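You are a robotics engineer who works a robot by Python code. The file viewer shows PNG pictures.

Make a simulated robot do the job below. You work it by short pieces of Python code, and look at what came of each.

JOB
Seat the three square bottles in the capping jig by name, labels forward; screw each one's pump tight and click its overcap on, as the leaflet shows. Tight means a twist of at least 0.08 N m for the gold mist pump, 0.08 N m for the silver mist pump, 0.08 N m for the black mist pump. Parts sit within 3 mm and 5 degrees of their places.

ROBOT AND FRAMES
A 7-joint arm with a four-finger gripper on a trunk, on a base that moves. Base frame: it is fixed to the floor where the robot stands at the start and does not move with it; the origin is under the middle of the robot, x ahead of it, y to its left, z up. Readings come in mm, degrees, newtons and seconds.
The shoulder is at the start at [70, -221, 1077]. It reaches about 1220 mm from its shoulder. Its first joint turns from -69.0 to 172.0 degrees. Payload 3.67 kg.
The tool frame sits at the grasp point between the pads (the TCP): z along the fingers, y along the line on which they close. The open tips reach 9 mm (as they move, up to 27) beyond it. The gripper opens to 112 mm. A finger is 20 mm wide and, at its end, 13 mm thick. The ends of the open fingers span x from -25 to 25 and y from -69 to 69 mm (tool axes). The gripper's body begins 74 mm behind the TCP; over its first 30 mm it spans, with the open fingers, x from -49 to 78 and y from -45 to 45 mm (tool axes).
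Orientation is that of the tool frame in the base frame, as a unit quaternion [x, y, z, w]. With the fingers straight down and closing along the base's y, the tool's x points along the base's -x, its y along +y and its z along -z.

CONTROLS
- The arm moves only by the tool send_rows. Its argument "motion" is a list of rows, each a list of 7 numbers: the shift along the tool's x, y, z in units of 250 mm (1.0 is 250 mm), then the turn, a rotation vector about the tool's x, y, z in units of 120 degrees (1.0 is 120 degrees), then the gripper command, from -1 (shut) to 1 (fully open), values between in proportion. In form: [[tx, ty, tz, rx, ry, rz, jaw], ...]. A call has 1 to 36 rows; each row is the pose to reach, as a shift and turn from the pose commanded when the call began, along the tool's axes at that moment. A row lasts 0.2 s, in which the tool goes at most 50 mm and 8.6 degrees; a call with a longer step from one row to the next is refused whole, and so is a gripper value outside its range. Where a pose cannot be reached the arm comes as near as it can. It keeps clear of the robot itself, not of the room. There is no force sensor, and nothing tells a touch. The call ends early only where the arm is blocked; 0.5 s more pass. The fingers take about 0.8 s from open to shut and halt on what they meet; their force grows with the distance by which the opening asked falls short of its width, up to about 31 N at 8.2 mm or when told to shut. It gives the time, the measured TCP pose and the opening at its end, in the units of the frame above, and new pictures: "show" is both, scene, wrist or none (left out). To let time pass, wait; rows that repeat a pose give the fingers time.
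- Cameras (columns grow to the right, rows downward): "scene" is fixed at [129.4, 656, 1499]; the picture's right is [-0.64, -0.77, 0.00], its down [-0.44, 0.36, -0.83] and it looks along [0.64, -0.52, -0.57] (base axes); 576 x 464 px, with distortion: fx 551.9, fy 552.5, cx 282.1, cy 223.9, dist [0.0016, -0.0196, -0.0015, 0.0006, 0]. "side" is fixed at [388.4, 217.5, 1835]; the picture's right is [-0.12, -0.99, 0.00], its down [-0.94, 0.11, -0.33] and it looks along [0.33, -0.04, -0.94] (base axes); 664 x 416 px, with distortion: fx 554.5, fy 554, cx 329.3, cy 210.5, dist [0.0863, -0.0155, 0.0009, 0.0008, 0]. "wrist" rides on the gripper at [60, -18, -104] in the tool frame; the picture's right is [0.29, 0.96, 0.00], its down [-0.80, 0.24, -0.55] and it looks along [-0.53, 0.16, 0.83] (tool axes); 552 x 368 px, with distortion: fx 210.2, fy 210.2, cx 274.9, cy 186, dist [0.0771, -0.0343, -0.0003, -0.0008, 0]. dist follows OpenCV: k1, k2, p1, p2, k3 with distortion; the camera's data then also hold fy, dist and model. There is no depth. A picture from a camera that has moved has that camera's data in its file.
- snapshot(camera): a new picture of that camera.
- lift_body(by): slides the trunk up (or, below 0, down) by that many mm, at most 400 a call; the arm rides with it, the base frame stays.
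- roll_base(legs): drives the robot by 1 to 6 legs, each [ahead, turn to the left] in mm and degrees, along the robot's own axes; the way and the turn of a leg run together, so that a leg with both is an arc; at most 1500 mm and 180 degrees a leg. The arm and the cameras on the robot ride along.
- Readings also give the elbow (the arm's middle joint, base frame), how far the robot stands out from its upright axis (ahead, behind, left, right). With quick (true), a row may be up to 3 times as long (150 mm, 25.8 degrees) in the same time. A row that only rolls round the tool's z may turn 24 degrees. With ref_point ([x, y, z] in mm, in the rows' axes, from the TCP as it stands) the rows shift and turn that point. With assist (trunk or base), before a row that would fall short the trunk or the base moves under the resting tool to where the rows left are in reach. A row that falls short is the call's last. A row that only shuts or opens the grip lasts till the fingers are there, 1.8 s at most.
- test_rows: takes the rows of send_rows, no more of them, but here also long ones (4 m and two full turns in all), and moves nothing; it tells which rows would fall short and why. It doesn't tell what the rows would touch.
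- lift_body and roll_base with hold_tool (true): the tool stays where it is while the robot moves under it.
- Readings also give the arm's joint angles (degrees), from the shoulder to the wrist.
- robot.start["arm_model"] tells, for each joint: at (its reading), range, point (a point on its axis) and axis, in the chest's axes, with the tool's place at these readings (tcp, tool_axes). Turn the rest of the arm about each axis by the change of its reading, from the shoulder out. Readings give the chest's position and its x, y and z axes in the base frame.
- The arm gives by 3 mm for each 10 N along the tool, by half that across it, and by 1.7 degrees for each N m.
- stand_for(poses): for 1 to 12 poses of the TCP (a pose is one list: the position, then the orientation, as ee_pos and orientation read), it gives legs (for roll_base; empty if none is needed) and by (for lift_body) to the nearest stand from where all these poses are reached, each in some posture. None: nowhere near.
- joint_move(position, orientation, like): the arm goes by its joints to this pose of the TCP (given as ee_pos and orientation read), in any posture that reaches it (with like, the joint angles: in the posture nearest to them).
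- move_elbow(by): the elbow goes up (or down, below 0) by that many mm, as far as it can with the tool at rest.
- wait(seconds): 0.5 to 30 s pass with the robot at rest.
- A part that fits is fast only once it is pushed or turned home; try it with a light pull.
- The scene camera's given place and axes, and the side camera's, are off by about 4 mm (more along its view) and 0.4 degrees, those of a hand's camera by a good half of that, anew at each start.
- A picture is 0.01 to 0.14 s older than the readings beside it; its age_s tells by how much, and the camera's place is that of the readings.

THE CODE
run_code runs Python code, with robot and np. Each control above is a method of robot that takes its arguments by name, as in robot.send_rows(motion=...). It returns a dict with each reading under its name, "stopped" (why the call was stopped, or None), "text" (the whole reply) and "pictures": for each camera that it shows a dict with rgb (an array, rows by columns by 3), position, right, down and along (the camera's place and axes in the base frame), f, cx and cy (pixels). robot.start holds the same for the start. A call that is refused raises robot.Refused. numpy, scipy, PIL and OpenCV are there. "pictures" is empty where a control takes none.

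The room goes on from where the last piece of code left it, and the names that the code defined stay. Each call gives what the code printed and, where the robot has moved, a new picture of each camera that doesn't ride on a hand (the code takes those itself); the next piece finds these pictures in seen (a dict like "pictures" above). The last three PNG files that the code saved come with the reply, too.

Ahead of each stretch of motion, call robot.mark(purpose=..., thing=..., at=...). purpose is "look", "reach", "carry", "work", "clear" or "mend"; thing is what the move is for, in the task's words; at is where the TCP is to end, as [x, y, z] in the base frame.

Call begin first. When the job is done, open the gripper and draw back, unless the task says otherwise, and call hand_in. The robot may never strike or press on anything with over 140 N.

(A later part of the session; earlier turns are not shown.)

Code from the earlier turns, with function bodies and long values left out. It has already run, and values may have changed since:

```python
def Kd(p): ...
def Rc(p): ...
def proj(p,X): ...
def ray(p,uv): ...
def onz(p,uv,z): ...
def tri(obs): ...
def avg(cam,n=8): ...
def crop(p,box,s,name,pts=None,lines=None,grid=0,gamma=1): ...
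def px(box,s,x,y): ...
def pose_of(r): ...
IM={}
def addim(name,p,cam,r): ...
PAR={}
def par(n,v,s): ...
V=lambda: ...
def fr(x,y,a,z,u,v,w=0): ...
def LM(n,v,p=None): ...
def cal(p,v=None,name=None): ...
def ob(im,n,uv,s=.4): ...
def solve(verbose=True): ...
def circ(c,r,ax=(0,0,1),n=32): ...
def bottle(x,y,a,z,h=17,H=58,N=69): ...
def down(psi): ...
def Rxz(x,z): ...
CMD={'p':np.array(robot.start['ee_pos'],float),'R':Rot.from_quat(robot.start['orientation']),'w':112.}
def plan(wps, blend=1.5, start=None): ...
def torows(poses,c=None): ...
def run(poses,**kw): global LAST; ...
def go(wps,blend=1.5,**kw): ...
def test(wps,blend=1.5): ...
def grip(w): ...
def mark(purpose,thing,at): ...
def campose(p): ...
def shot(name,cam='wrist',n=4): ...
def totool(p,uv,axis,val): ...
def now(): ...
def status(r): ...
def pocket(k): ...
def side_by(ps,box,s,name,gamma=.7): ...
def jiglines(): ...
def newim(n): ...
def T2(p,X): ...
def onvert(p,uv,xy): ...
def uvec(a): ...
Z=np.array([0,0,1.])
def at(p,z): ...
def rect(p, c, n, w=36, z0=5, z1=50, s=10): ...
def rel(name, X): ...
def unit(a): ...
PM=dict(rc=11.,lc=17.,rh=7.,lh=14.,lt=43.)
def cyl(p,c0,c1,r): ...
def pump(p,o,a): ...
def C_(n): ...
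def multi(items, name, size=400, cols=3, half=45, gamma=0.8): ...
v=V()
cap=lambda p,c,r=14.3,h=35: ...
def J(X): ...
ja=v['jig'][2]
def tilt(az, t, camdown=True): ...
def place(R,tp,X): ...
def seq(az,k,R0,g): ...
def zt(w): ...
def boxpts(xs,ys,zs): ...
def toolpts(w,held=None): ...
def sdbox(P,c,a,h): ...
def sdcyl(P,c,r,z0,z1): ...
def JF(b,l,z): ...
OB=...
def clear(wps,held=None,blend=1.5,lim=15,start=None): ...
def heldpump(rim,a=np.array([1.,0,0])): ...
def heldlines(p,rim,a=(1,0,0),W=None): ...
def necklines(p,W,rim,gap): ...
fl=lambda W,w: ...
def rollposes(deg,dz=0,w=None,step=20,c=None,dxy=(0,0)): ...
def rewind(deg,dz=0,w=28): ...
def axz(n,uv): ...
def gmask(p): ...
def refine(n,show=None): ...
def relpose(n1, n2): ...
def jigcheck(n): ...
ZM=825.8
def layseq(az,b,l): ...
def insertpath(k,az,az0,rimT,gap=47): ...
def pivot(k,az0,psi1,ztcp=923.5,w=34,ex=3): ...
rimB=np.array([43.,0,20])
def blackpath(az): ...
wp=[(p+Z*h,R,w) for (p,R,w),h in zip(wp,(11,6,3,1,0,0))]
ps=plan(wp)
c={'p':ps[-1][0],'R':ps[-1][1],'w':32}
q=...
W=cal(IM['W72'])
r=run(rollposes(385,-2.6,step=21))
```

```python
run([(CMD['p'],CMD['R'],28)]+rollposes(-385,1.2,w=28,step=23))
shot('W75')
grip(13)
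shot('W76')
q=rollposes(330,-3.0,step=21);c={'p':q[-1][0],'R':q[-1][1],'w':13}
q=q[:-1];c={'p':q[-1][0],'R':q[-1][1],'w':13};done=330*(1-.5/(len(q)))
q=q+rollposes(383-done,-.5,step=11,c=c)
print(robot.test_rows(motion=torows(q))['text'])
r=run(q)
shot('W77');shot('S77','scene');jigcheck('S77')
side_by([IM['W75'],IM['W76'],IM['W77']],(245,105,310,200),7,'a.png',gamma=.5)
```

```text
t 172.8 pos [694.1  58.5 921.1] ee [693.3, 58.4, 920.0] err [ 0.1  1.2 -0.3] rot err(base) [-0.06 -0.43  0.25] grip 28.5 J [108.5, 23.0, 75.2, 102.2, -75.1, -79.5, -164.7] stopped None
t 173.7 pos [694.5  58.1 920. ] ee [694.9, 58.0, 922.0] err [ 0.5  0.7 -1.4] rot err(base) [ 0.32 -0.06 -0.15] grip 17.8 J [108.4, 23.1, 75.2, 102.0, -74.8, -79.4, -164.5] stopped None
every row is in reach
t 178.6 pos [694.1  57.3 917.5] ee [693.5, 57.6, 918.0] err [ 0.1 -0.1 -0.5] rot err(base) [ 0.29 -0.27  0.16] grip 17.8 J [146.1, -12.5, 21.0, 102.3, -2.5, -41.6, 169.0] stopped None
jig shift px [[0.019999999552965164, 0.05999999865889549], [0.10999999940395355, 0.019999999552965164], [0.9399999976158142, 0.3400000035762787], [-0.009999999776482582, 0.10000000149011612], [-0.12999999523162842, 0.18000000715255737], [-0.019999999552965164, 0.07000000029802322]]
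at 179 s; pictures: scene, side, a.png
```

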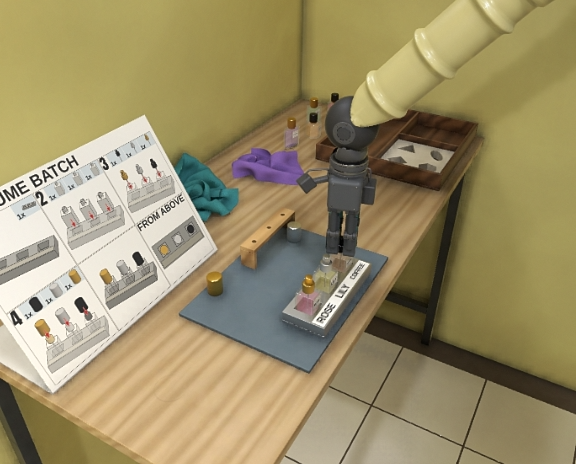

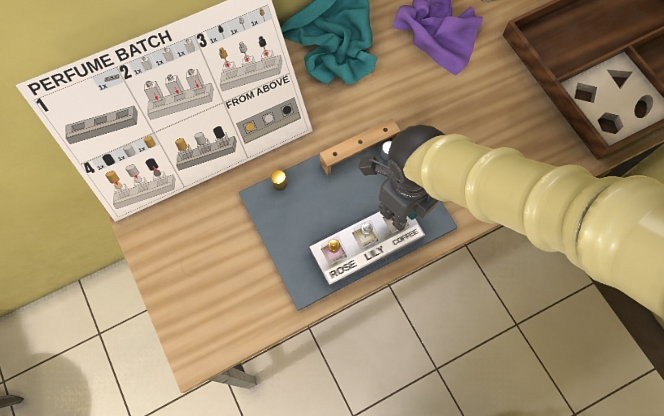

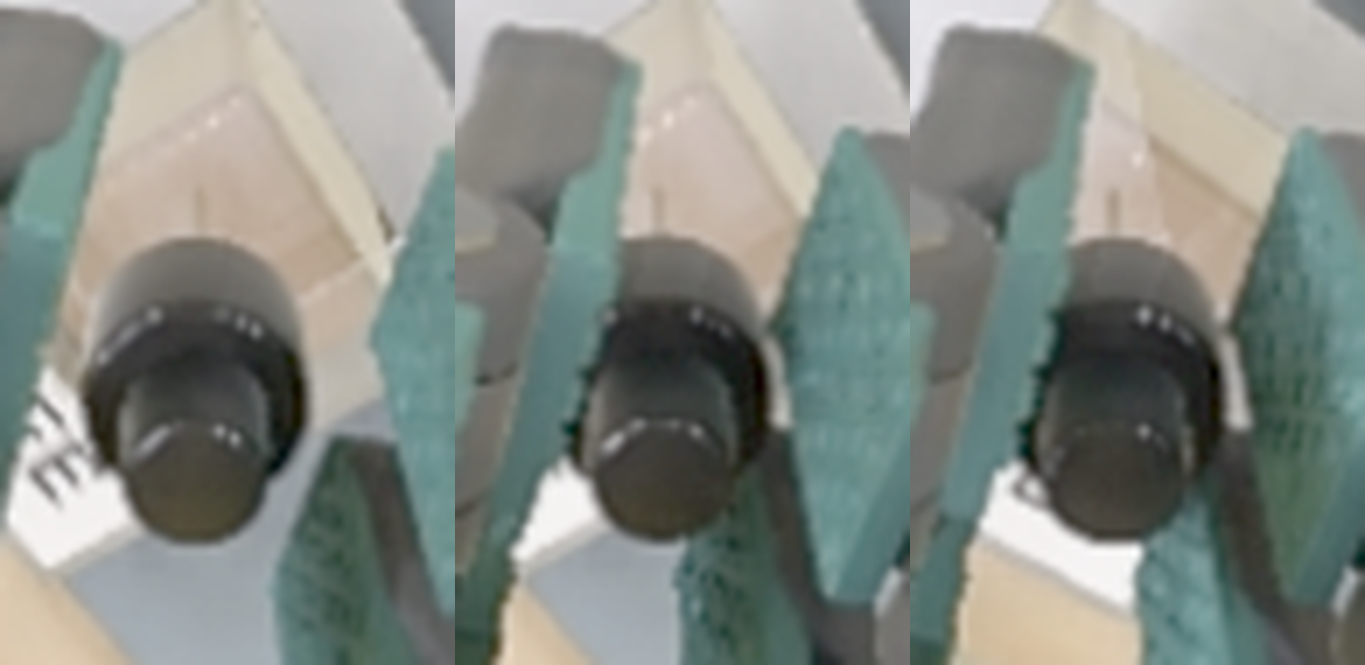

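```python
grip(30)
shot('W78');x=relpose('W77','W78');print('twist about',round(-x[5]/1.7,2))
side_by([IM['W74'],IM['W76'],IM['W77'],IM['W78']],(258,145,292,190),10,'a.png',gamma=.45)
crop(IM['W78'],(0,0,552,368),2,'b.png')
```

```text
t 179.6 pos [695.4  58.1 918.4] ee [693.8, 57.4, 917.7] err [1.4 0.7 0.4] rot err(base) [ 0.19 -0.15 -0.14] grip 29.8 J [146.1, -12.6, 21.0, 102.2, -2.5, -41.7, 169.1] stopped None
hand moved (mm, deg about base axes) [ 0.457 -0.234 -0.097  0.027  0.173 -0.439] n 199 sd [0.025 0.023 0.028 0.012 0.006 0.006]
twist about 0.26
at 180 s; pictures: scene, side, a.png, b.png
```

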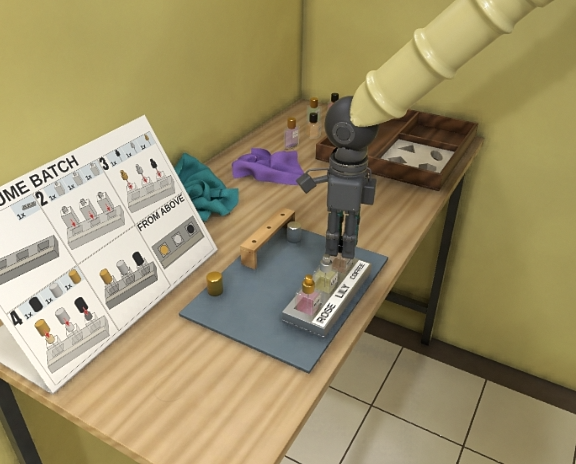

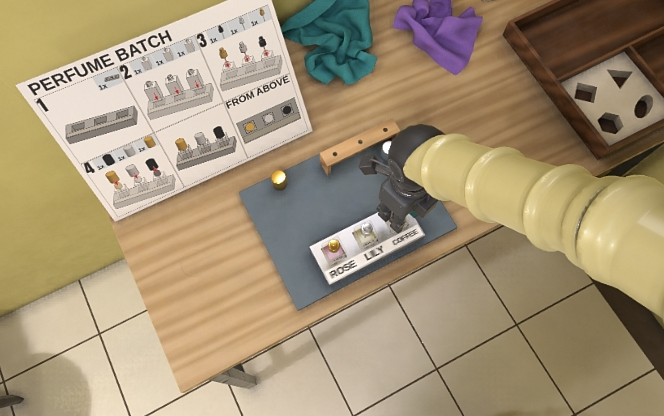

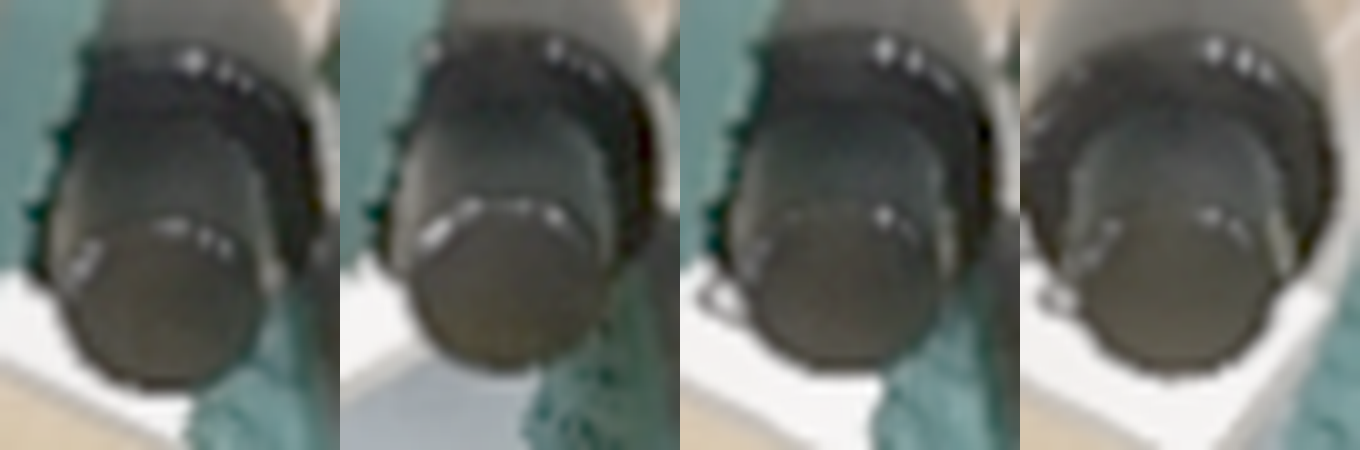

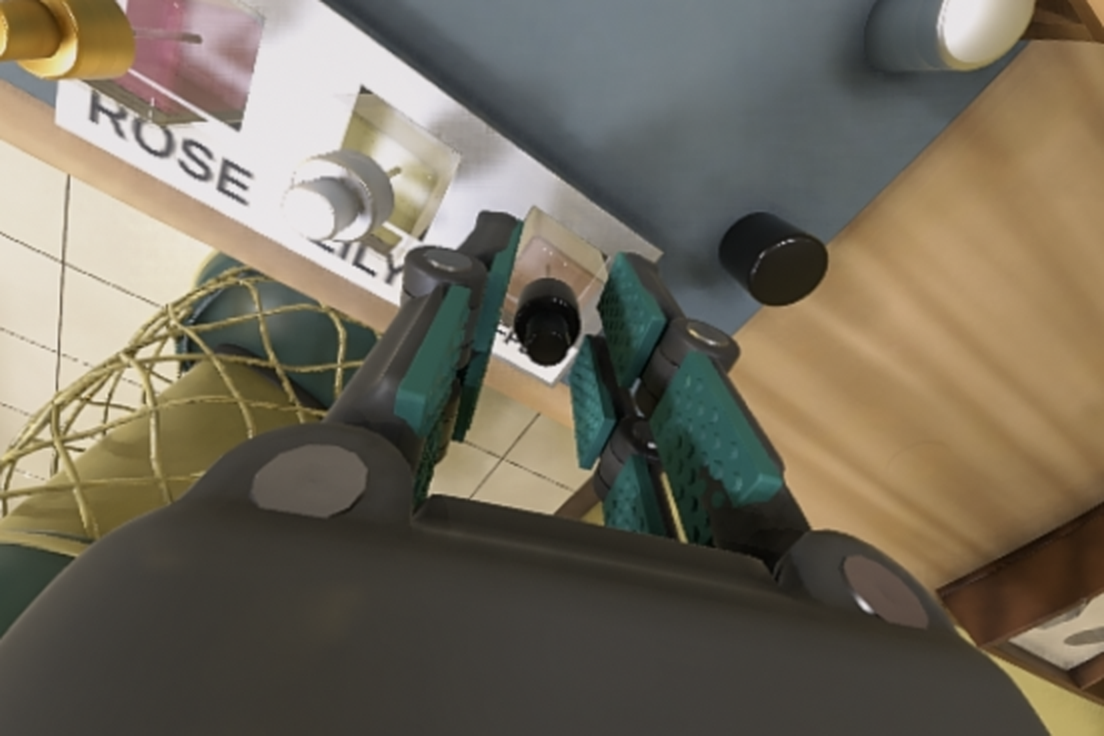

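```python
OB['blackp']=lambda P:np.minimum(sdcyl(P,pocket('C'),10.5,886,906),sdcyl(P,pocket('C'),6.2,886,918.5))
refine('W78');shot('S78','scene');shot('D78','side')
for k in 'GSB': print(k,v['P_c'+k],J(v['P_c'+k]))
cap=lambda p,c,r=14.,h=34.:cyl(p,at(c,ZM+h),at(c,ZM),r)
multi([(n,at(v['P_c'+k],845),lambda p,k=k:cap(p,v['P_c'+k])) for n,k in(('W78','B'),('W63','B'),('S78','B'),('W7','S'),('W25','S'),('S78','S'),('W11','G'),('W15','G'),('S78','G'))],'a.png',size=400,half=34,gamma=.7)
```

```text
W78 pts 130 rms 0.39 corr [-0.1   0.41  1.09 -0.41 -0.05 -0.01] sd [0.33 0.8  0.38] tcp [695.4  57.7 919.9]
G [806.59731666 265.42869018 859.77924868] [178.9  89.7 859.8]
S [841.50206699  45.97519479 858.91207445] [ 133.9 -127.9  858.9]
B [768.73624776   3.37876948 859.68636059] [  50.8 -142.   859.7]
W78 (342, 88) 5
W63 (278, 24) 4
S78 (314, 220) 11
W7 (79, -1) 4
W25 (470, 97) 7
S78 (275, 212) 11
W11 (219, 3) 5
W15 (111, 113) 4
S78 (194, 262) 10
at 180 s; pictures: a.png
```

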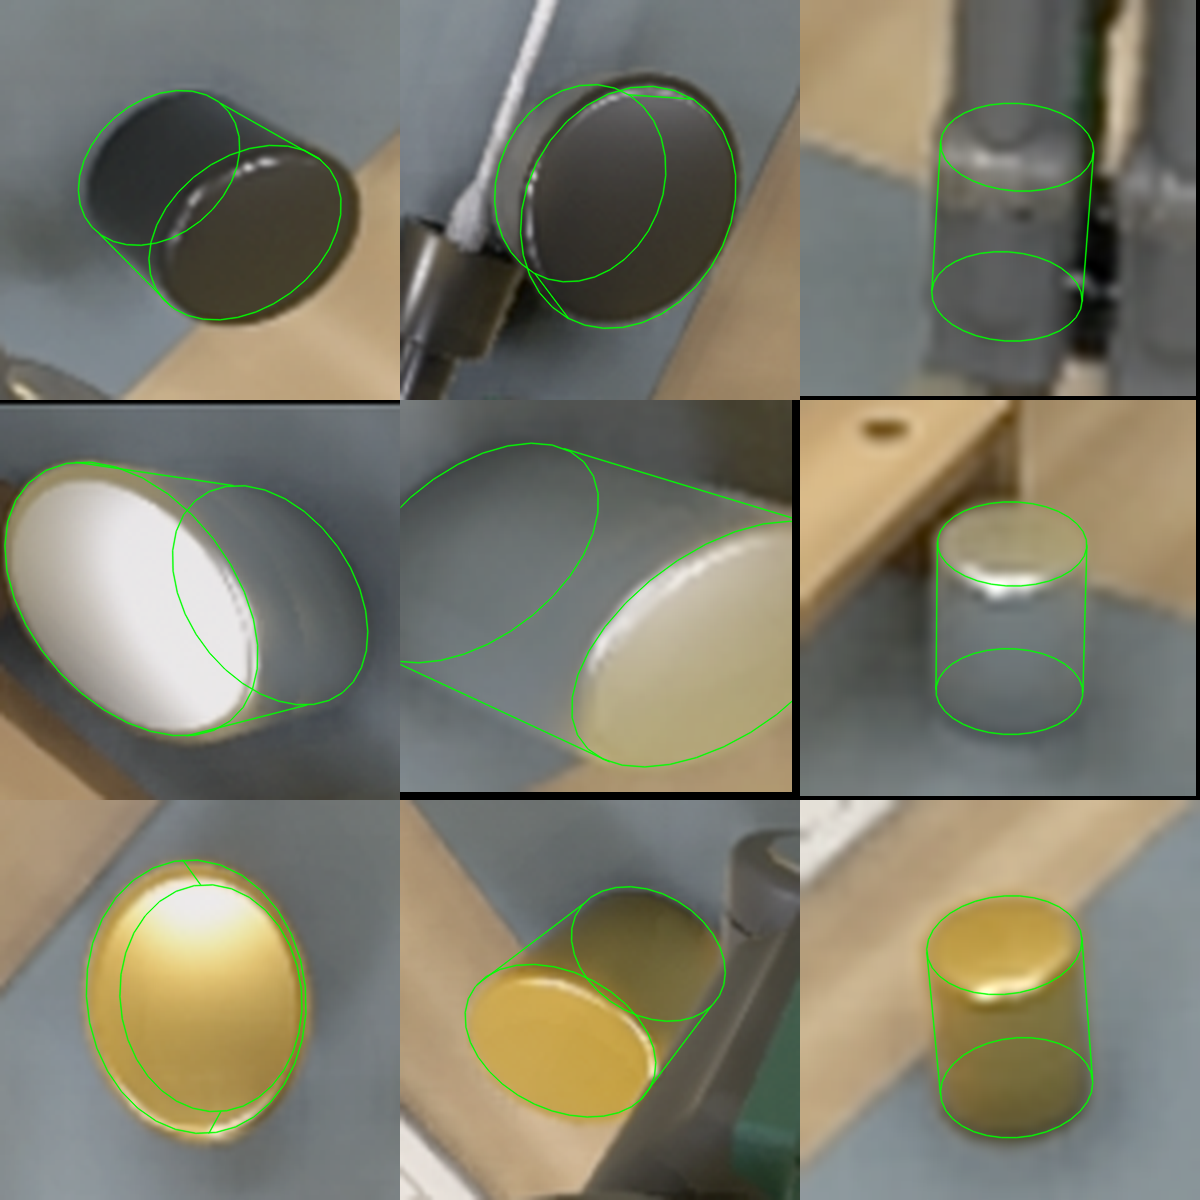

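```python
PAR['n_W78'][0][:]=0
cB=np.array([769.8,3.2,0]);gc=at(cB,865.3);p0=CMD['p']
wp=[(at(p0,957),down(50),36,20),(at(cB,950),down(105),42),(at(cB,895),down(120),None,25),(gc,None,None,12)]
clear(wp)
mark('reach','black overcap',gc)
go(wp)
shot('W79');W=cal(IM['W79'])
crop(W,(215,80,345,220),7,'a.png',lines=cap(W,W['tp']),gamma=.6)
```

```text
15 rows; near: {('finger', 'botC'): (8.8, 1), ('finger', 'blackp'): (5.8, 1), ('finger', 'capB'): (6.3, 13), ('finger', 'table'): (12.8, 15)}
t 182.9 pos [770.3   4.8 865.3] ee [768.2, 4.8, 865.9] err [0.5 1.6 0. ] rot err(base) [ 0.04  0.04 -0.04] grip 41.8 J [131.0, 4.0, 30.4, 94.3, -34.9, -47.6, 103.7] stopped None
at 183 s; pictures: scene, side, a.png
```

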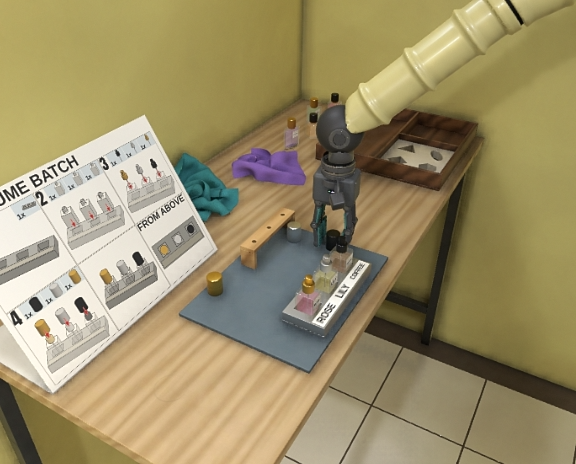

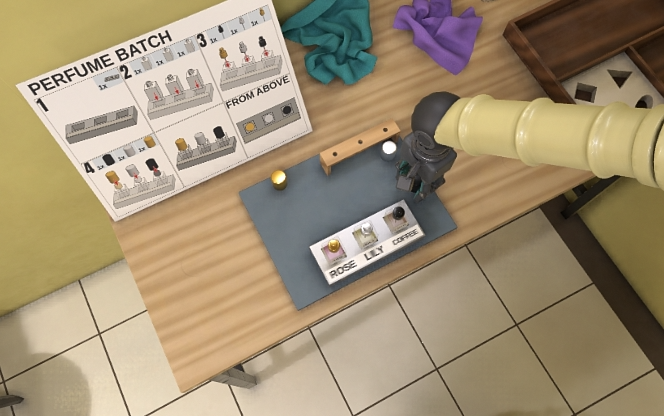

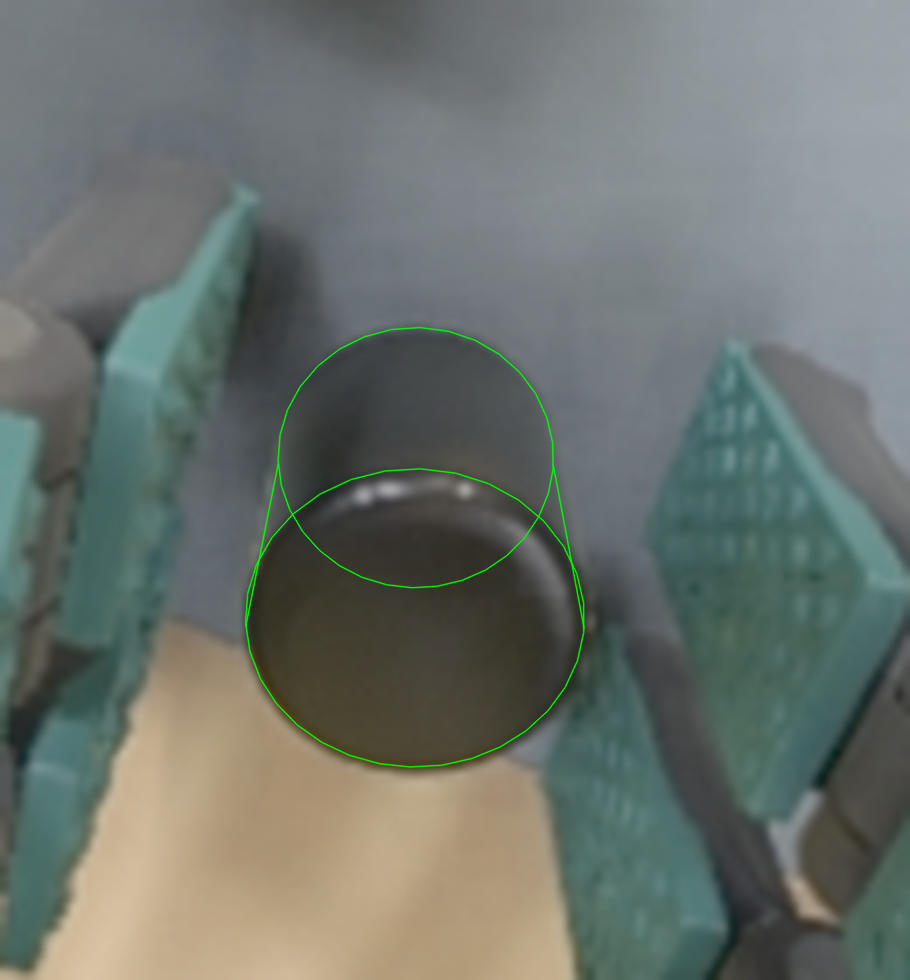

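```python
grip(17)
shot('W80')
def heldcap(x=0,z=39.5): return np.vstack([circ([x,0,z],14.2,n=12),circ([x,0,z-34],14.2,n=12)])
OB.pop('capB');pc=pocket('C')
wp=[(at(cB,900),None,None,25),(at(cB*.85+pc*.15,968),down(150),None),(at(pc,974),down(193),None),(at(pc,963),down(180+ja),None,10)]
clear(wp,heldcap())
mark('carry','black overcap',at(pc,928))
go(wp)
shot('W81');refine('W81');shot('S81','scene');W=cal(IM['W81'])
def capl(p,W,x=0,z=39.5): return cyl(p,W['tp']+W['tR'].apply([x,0,z-34]),W['tp']+W['tR'].apply([x,0,z]),14.2)
crop(W,(225,80,335,200),9,'a.png',lines=capl(W,W)+pump(W,W['tp']-(IM['W81']['tpr'][2]-890.5)*Z,-Z),gamma=.6)
crop(IM['S81'],(320,215,370,275),15,'b.png',gamma=.7)
```

```text
t 183.7 pos [770.5   4.6 865.2] ee [768.4, 4.6, 865.9] err [ 0.7  1.4 -0.1] rot err(base) [ 0.05  0.03 -0.04] grip 26.7 J [131.0, 4.0, 30.4, 94.2, -34.9, -47.5, 103.6] stopped None
13 rows; near: {('held', 'table'): (8.5, 1), ('held', 'blackp'): (9.4, 13)}
t 186.8 pos [693.9  56.2 962. ] ee [693.8, 56.9, 962.0] err [-0.1 -1.2 -1. ] rot err(base) [ 0.08  0.13 -0.03] grip 26.7 J [131.4, 13.3, 50.1, 101.1, -50.1, -61.2, 41.7] stopped None
W81 pts 152 rms 0.14 corr [ 0.07 -0.29 -0.85 -0.03 -0.01  0.09] sd [0.35 0.38 0.33] tcp [693.9  55.9 961.2]
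at 187 s; pictures: scene, side, a.png, b.png
```

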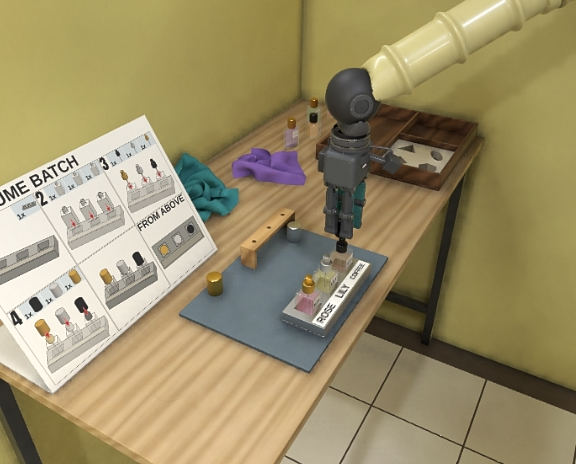

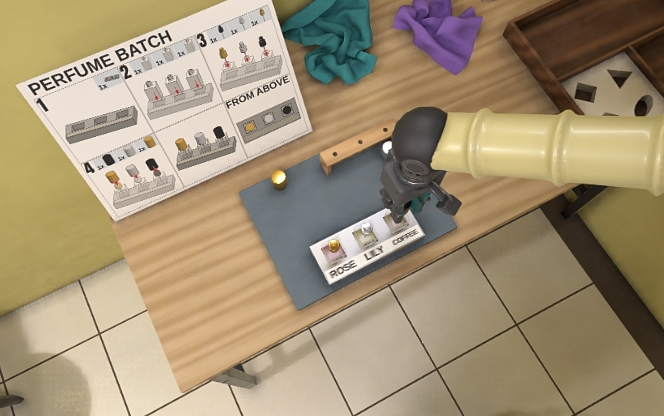

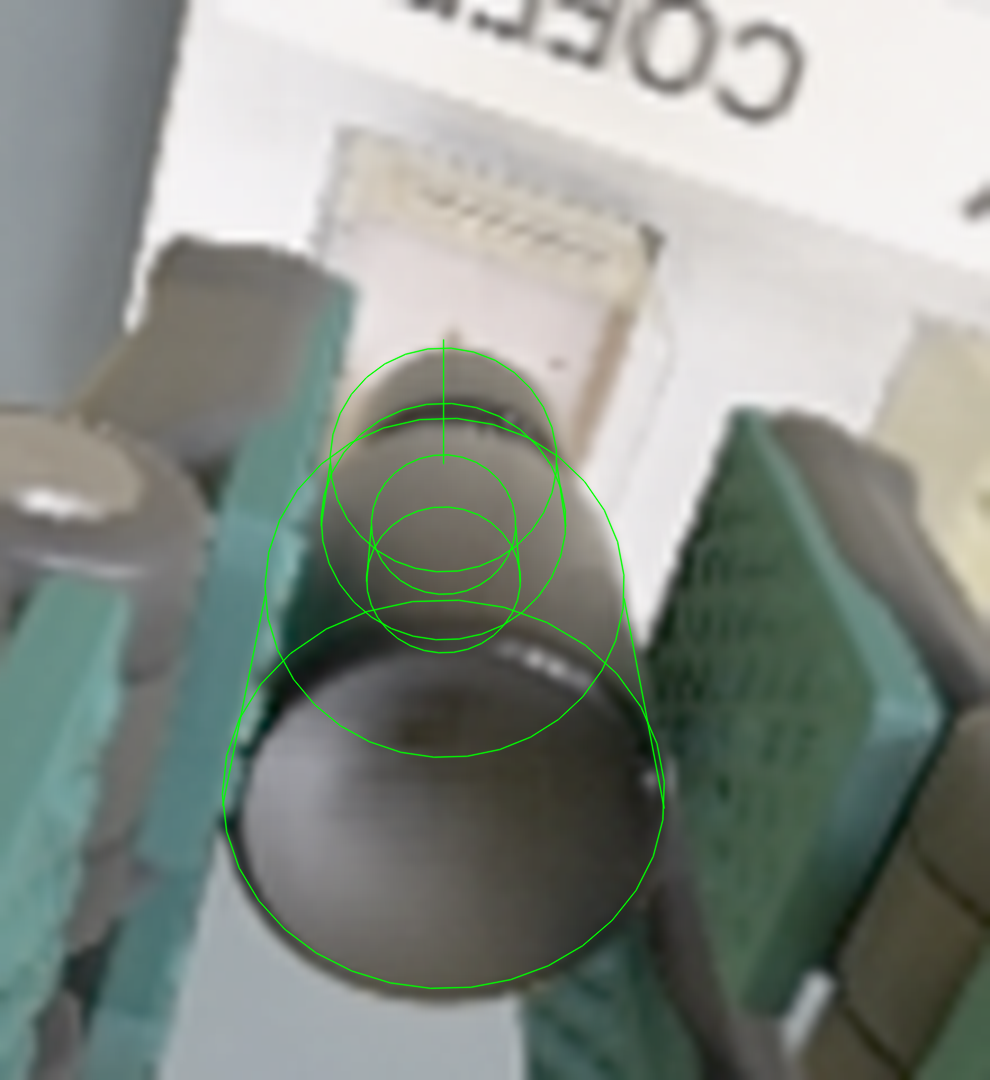

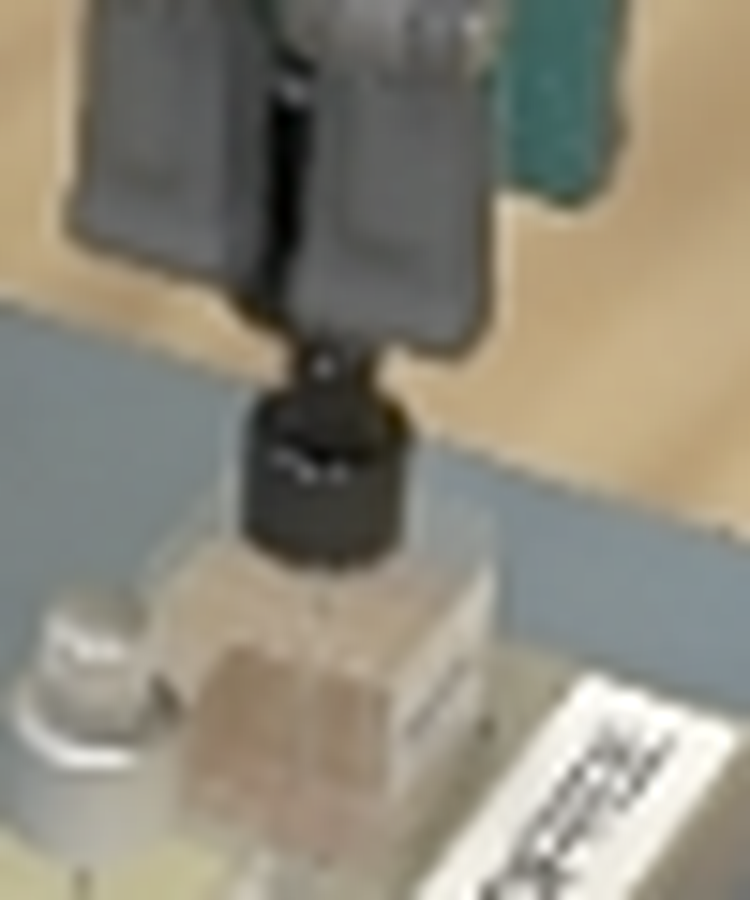

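```python
import inspect
print(CMD)
shot('W82')
crop(cal(IM['W82']),(205,60,355,220),6,'a.png',gamma=0.6)
```

```text
{'p': array([693.99840748,  57.36405286, 963.        ]), 'R': Rotation.from_matrix(array([[-0.935346  , -0.35373416,  0.        ],
                            [-0.35373416,  0.935346  ,  0.        ],
                            [-0.        ,  0.        , -1.        ]])), 'w': np.float64(17.0)}
at 187 s; pictures: a.png
```

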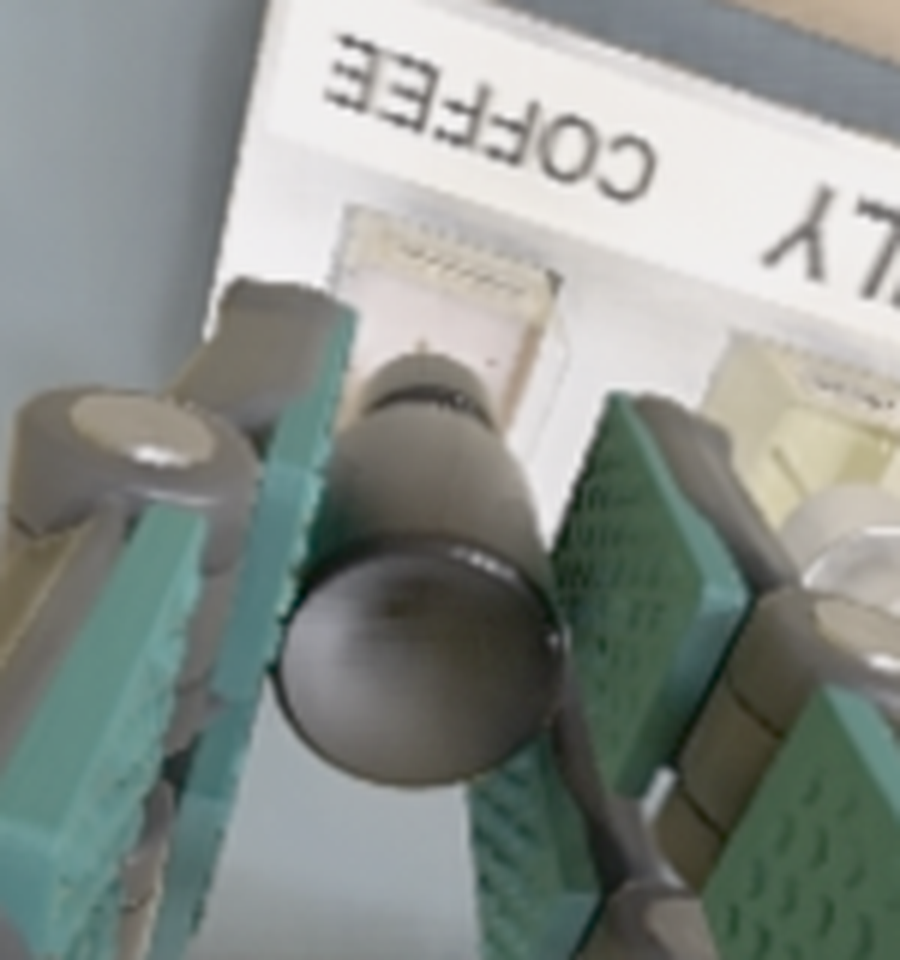

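```python
p0=CMD['p']+CMD['R'].apply([0,1.0,0])
mark('carry','black overcap',at(p0,929))
r=go([(at(p0,960),None,None,6),(at(p0,948.5),None,None,6)],blend=1)
shot('W83');refine('W83');shot('S83','scene')
W=IM['W83'];q=C_('W83')
crop(q,(205,60,355,220),6,'a.png',gamma=0.6)
crop(cal(IM['S83']),(275,205,380,345),7,'b.png',gamma=0.7)
print(PM)
```

```text
t 187.8 pos [693.3  57.  947.2] ee [692.5, 57.9, 948.7] err [-0.4 -1.3 -1.3] rot err(base) [0.14 0.   0.06] grip 26.7 J [130.7, 13.0, 49.8, 101.6, -50.9, -60.1, 42.4] stopped None
W83 pts 143 rms 0.14 corr [-0.97 -0.69  0.37  0.    0.01 -0.04] sd [0.34 0.35 0.31] tcp [692.3  56.3 947.6]
{'rc': 10.5, 'lc': 15.7, 'rh': 6.2, 'lh': 12.2, 'lt': 40.2}
at 188 s; pictures: scene, side, a.png, b.png
```

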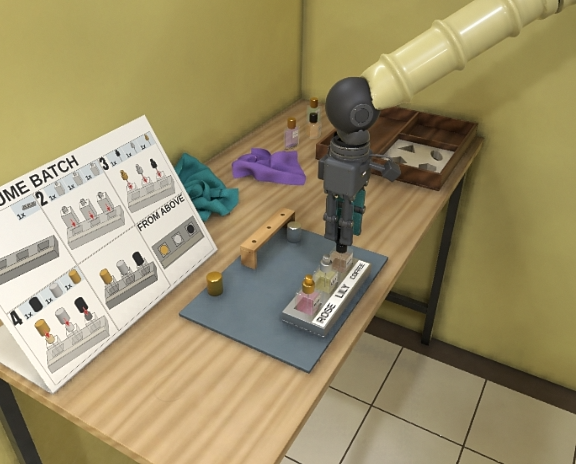

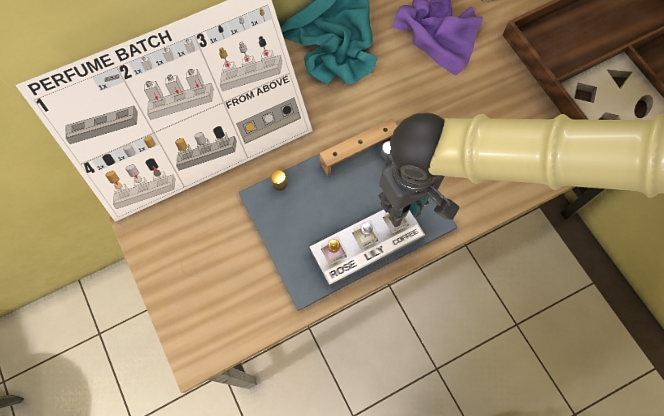

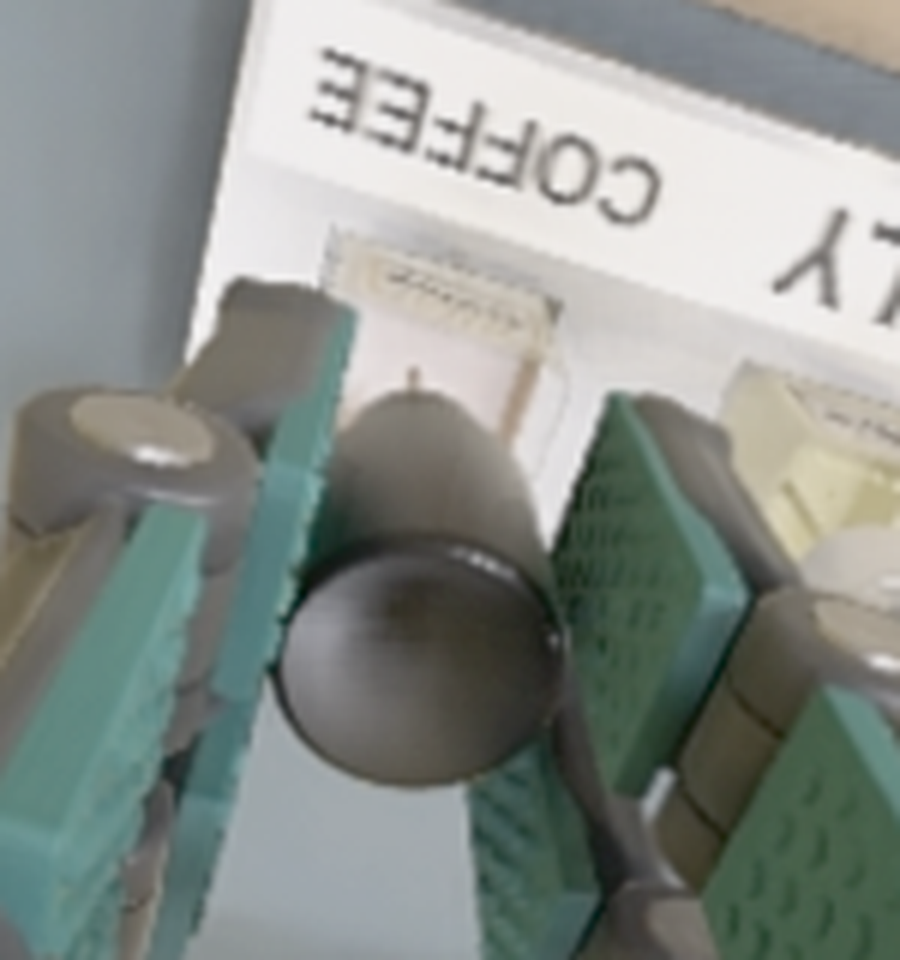

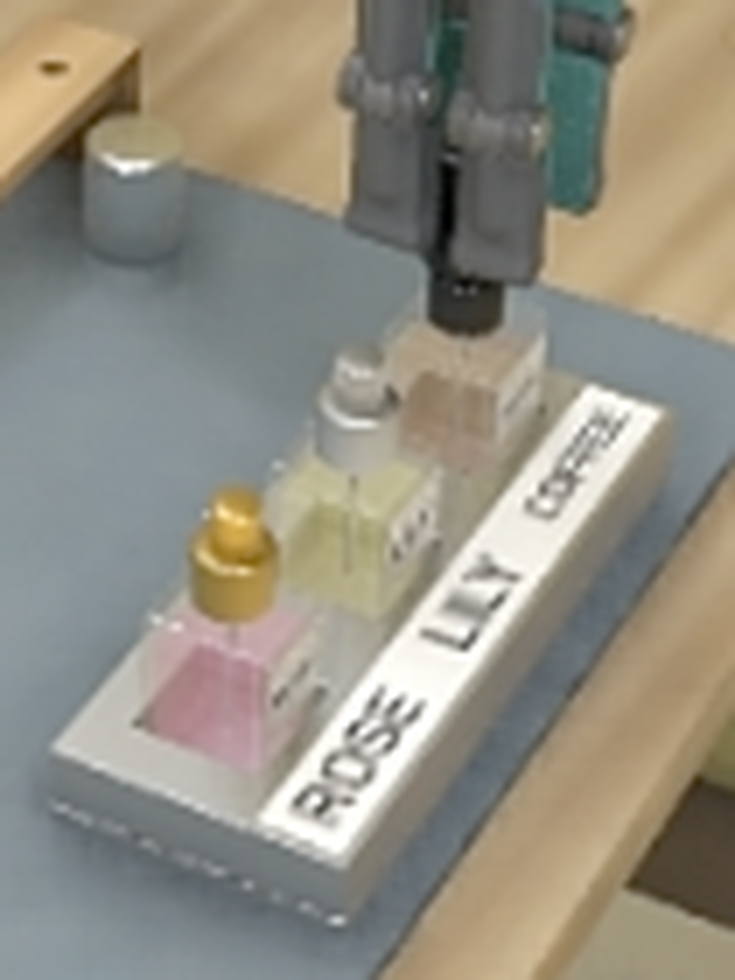

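```python
refine('W82')
relpose('W82','W83')
q=cal(IM['S83']);W=IM['W83']
crop(q,(330,235,355,262),32,'a.png',gamma=0.6)
pc=pocket('C')
crop(q,(330,235,355,262),32,'b.png',gamma=0.6,lines=pump(q,at(pc,890.5),[0,0,-1])[:-1]+capl(q,dict(tp=W['tpr'],tR=W['tR']),0,39))
q2=C_('W82')
crop(q2,(250,100,300,150),18,'c.png',gamma=0.6,lines=pump(q2,at(pc,890.5),[0,0,-1])+capl(q2,dict(tp=IM['W82']['tpr'],tR=IM['W82']['tR']),0,39))
```

```text
W82 pts 151 rms 0.14 corr [ 0.08 -0.29 -0.85 -0.03 -0.01  0.09] sd [0.35 0.39 0.33] tcp [693.9  55.9 961.2]
hand moved (mm, deg about base axes) [  4.37   -0.357 -19.333   0.926   3.525  -0.489] n 161 sd [0.078 0.053 0.229 0.028 0.048 0.017]
at 188 s; pictures: a.png, b.png, c.png
```

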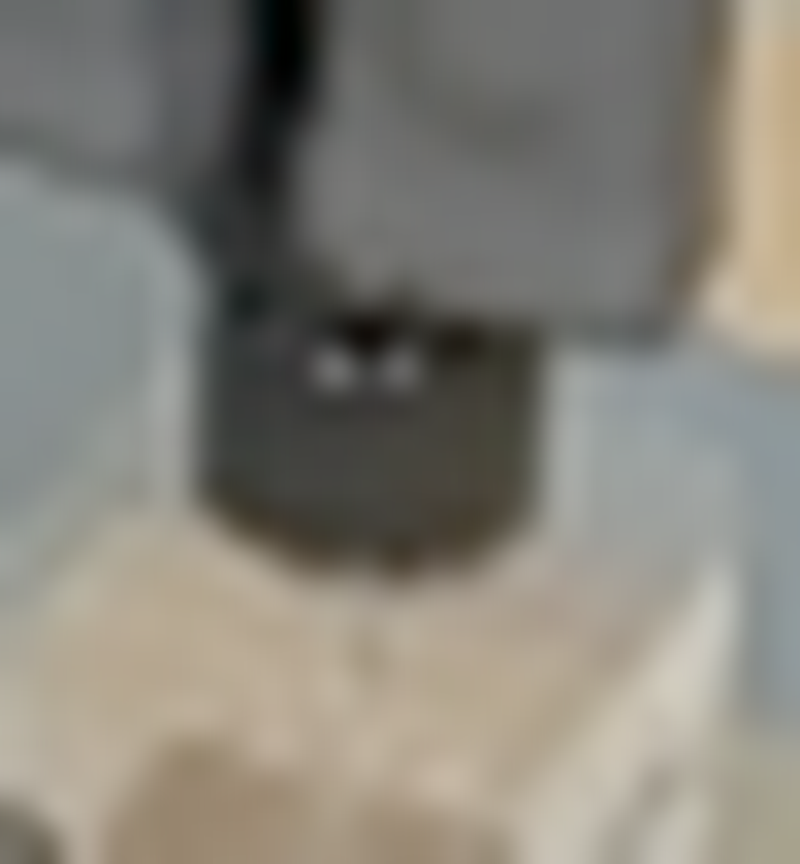

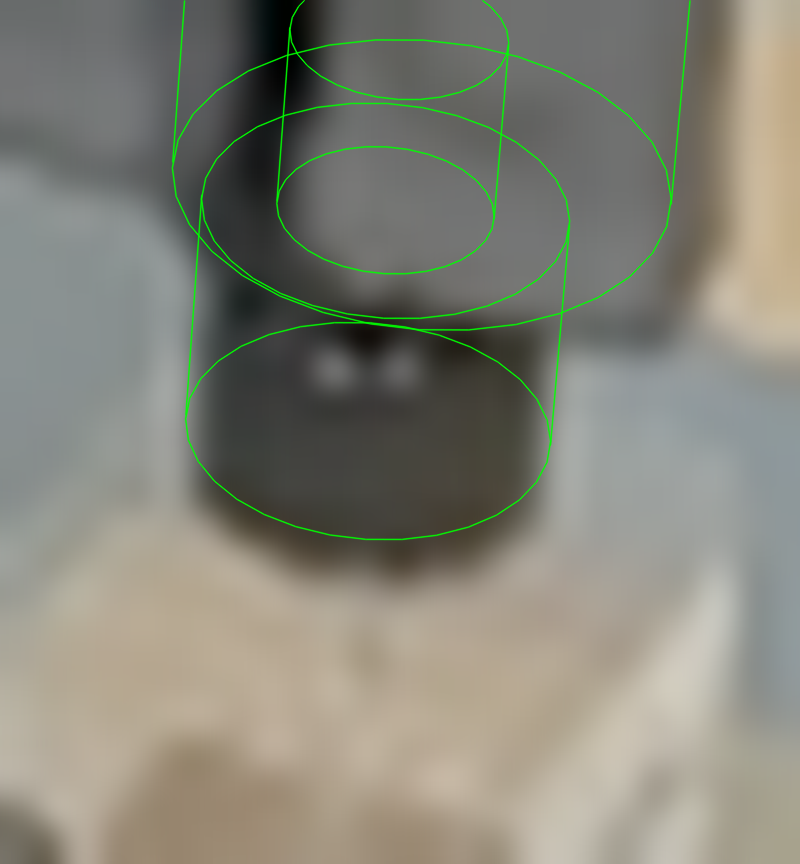

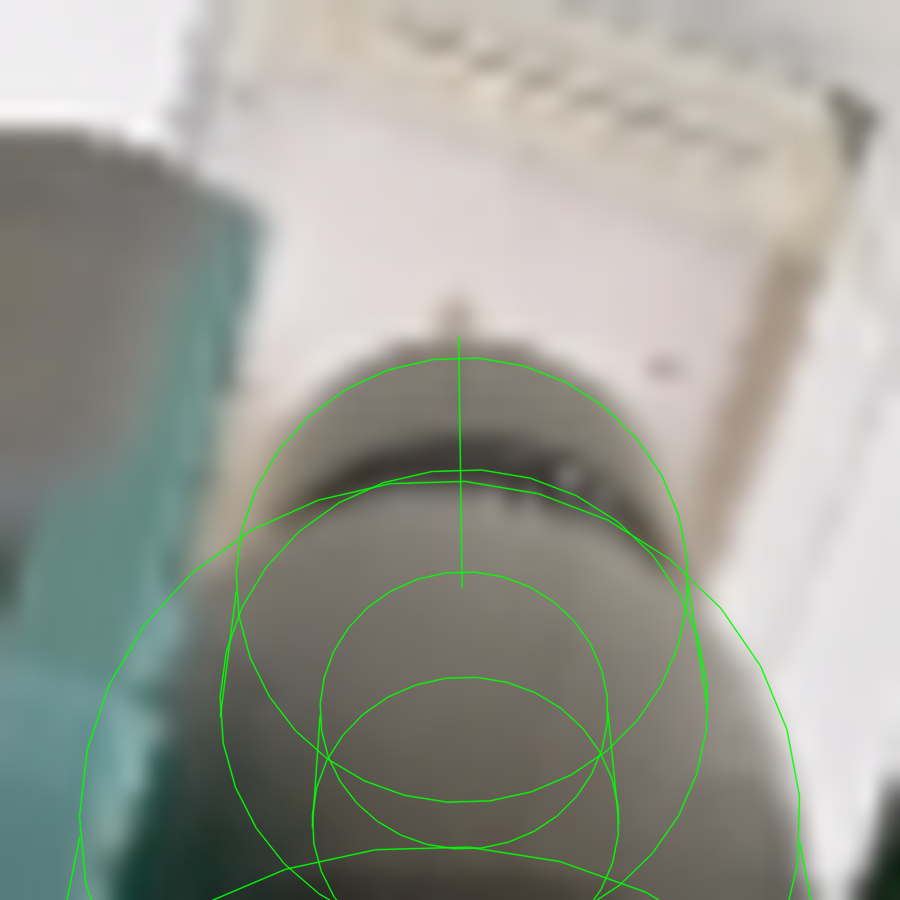

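```python
p0=CMD['p']+np.array([1.0,0.6,0])
mark('work','black overcap',at(p0,931))
r=go([(at(p0,947),None,None,3),(at(p0,931),None,None,4)],blend=1)
shot('W84');refine('W84');shot('S84','scene')
side_by([cal(IM['W83']),cal(IM['W84'])],(225,80,335,200),6,'a.png',gamma=0.6)
side_by([cal(IM['S83']),cal(IM['S84'])],(310,215,370,290),10,'b.png',gamma=0.7)
```

```text
t 189.2 pos [692.7  58.1 929.7] ee [693.4, 58.0, 930.5] err [-1.9 -0.8 -1.3] rot err(base) [0.11 0.03 0.01] grip 26.7 J [129.7, 12.6, 49.3, 101.8, -51.9, -58.9, 43.1] stopped None
W84 pts 143 rms 0.13 corr [ 0.16 -0.44  0.67  0.01 -0.03  0.02] sd [0.33 0.33 0.31] tcp [693.   57.7 930.5]
at 189 s; pictures: scene, side, a.png, b.png
```

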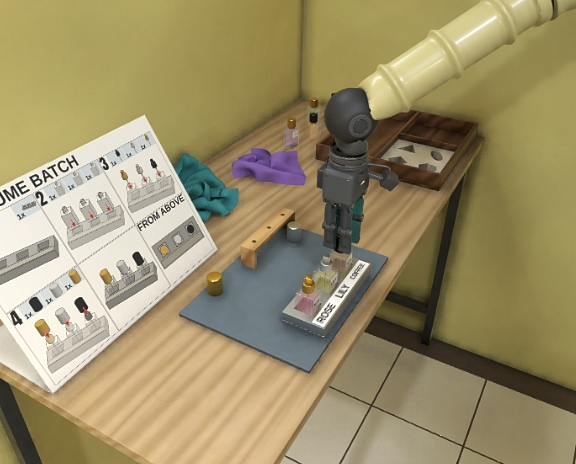

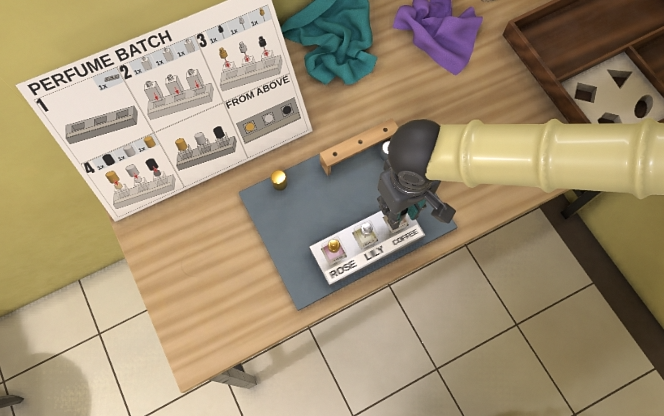

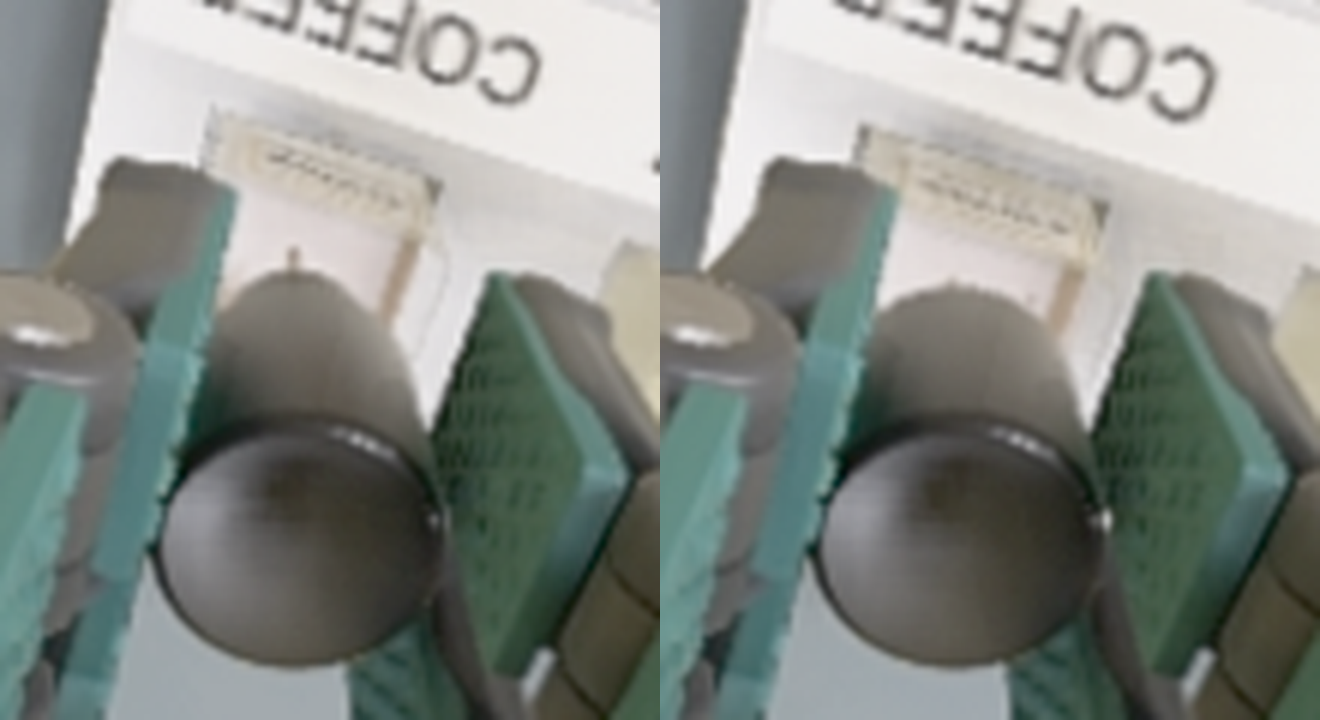

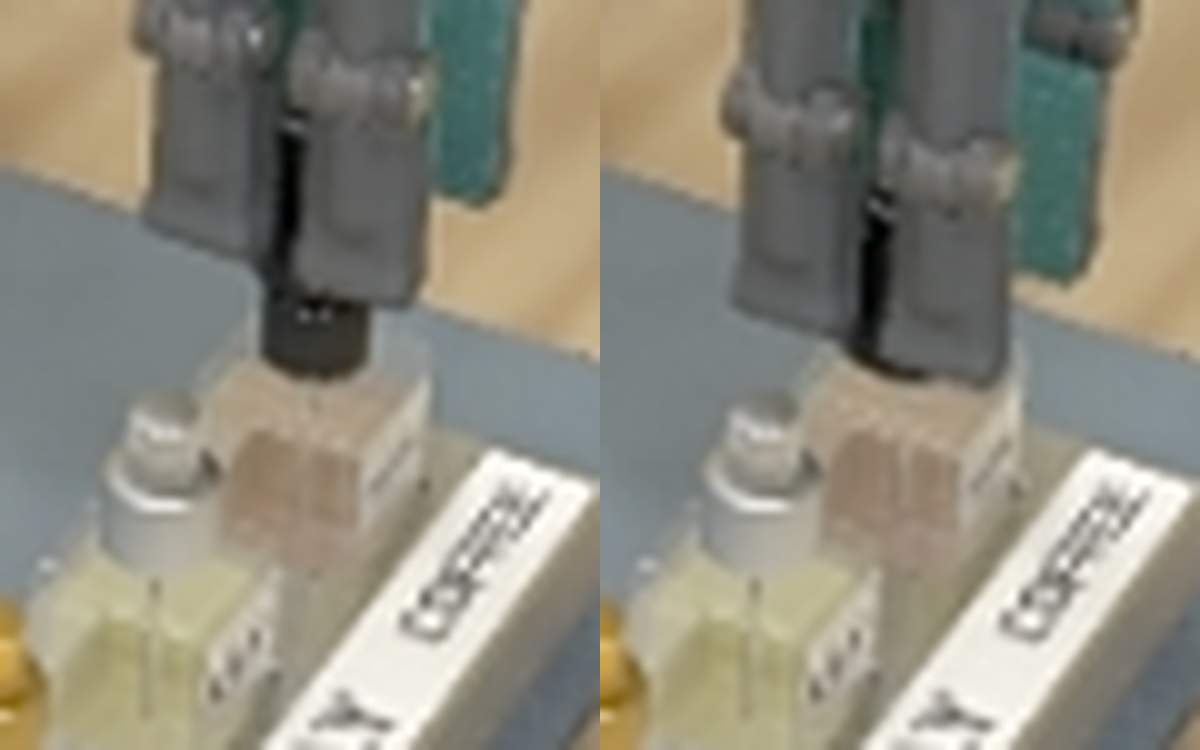

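```python
p0=CMD['p']+np.array([0,-0.3,0])
mark('work','black overcap',at(p0,921))
r=go([(at(p0,921),None,None,2.5)],blend=1)
shot('W85');refine('W85');shot('S85','scene')
relpose('W84','W85')
side_by([cal(IM['W84']),cal(IM['W85'])],(225,80,335,200),6,'a.png',gamma=0.6)
side_by([cal(IM['S84']),cal(IM['S85'])],(310,215,370,290),10,'b.png',gamma=0.7)
```

```text
t 190.7 pos [693.8  58.3 925.2] ee [695.3, 58.2, 926.6] err [-0.8 -0.3  4.2] rot err(base) [ 0.24  0.09 -0.11] grip 26.7 J [129.3, 12.5, 49.0, 101.8, -52.0, -58.3, 42.9] stopped None
W85 pts 144 rms 0.12 corr [-0.29 -1.31 -0.01 -0.02 -0.02  0.14] sd [0.31 0.33 0.31] tcp [693.5  57.1 925.2]
hand moved (mm, deg about base axes) [ 1.235 -0.385 -5.638 -0.074  0.6   -0.01 ] n 142 sd [0.036 0.04  0.064 0.029 0.026 0.013]
at 191 s; pictures: scene, side, a.png, b.png
```

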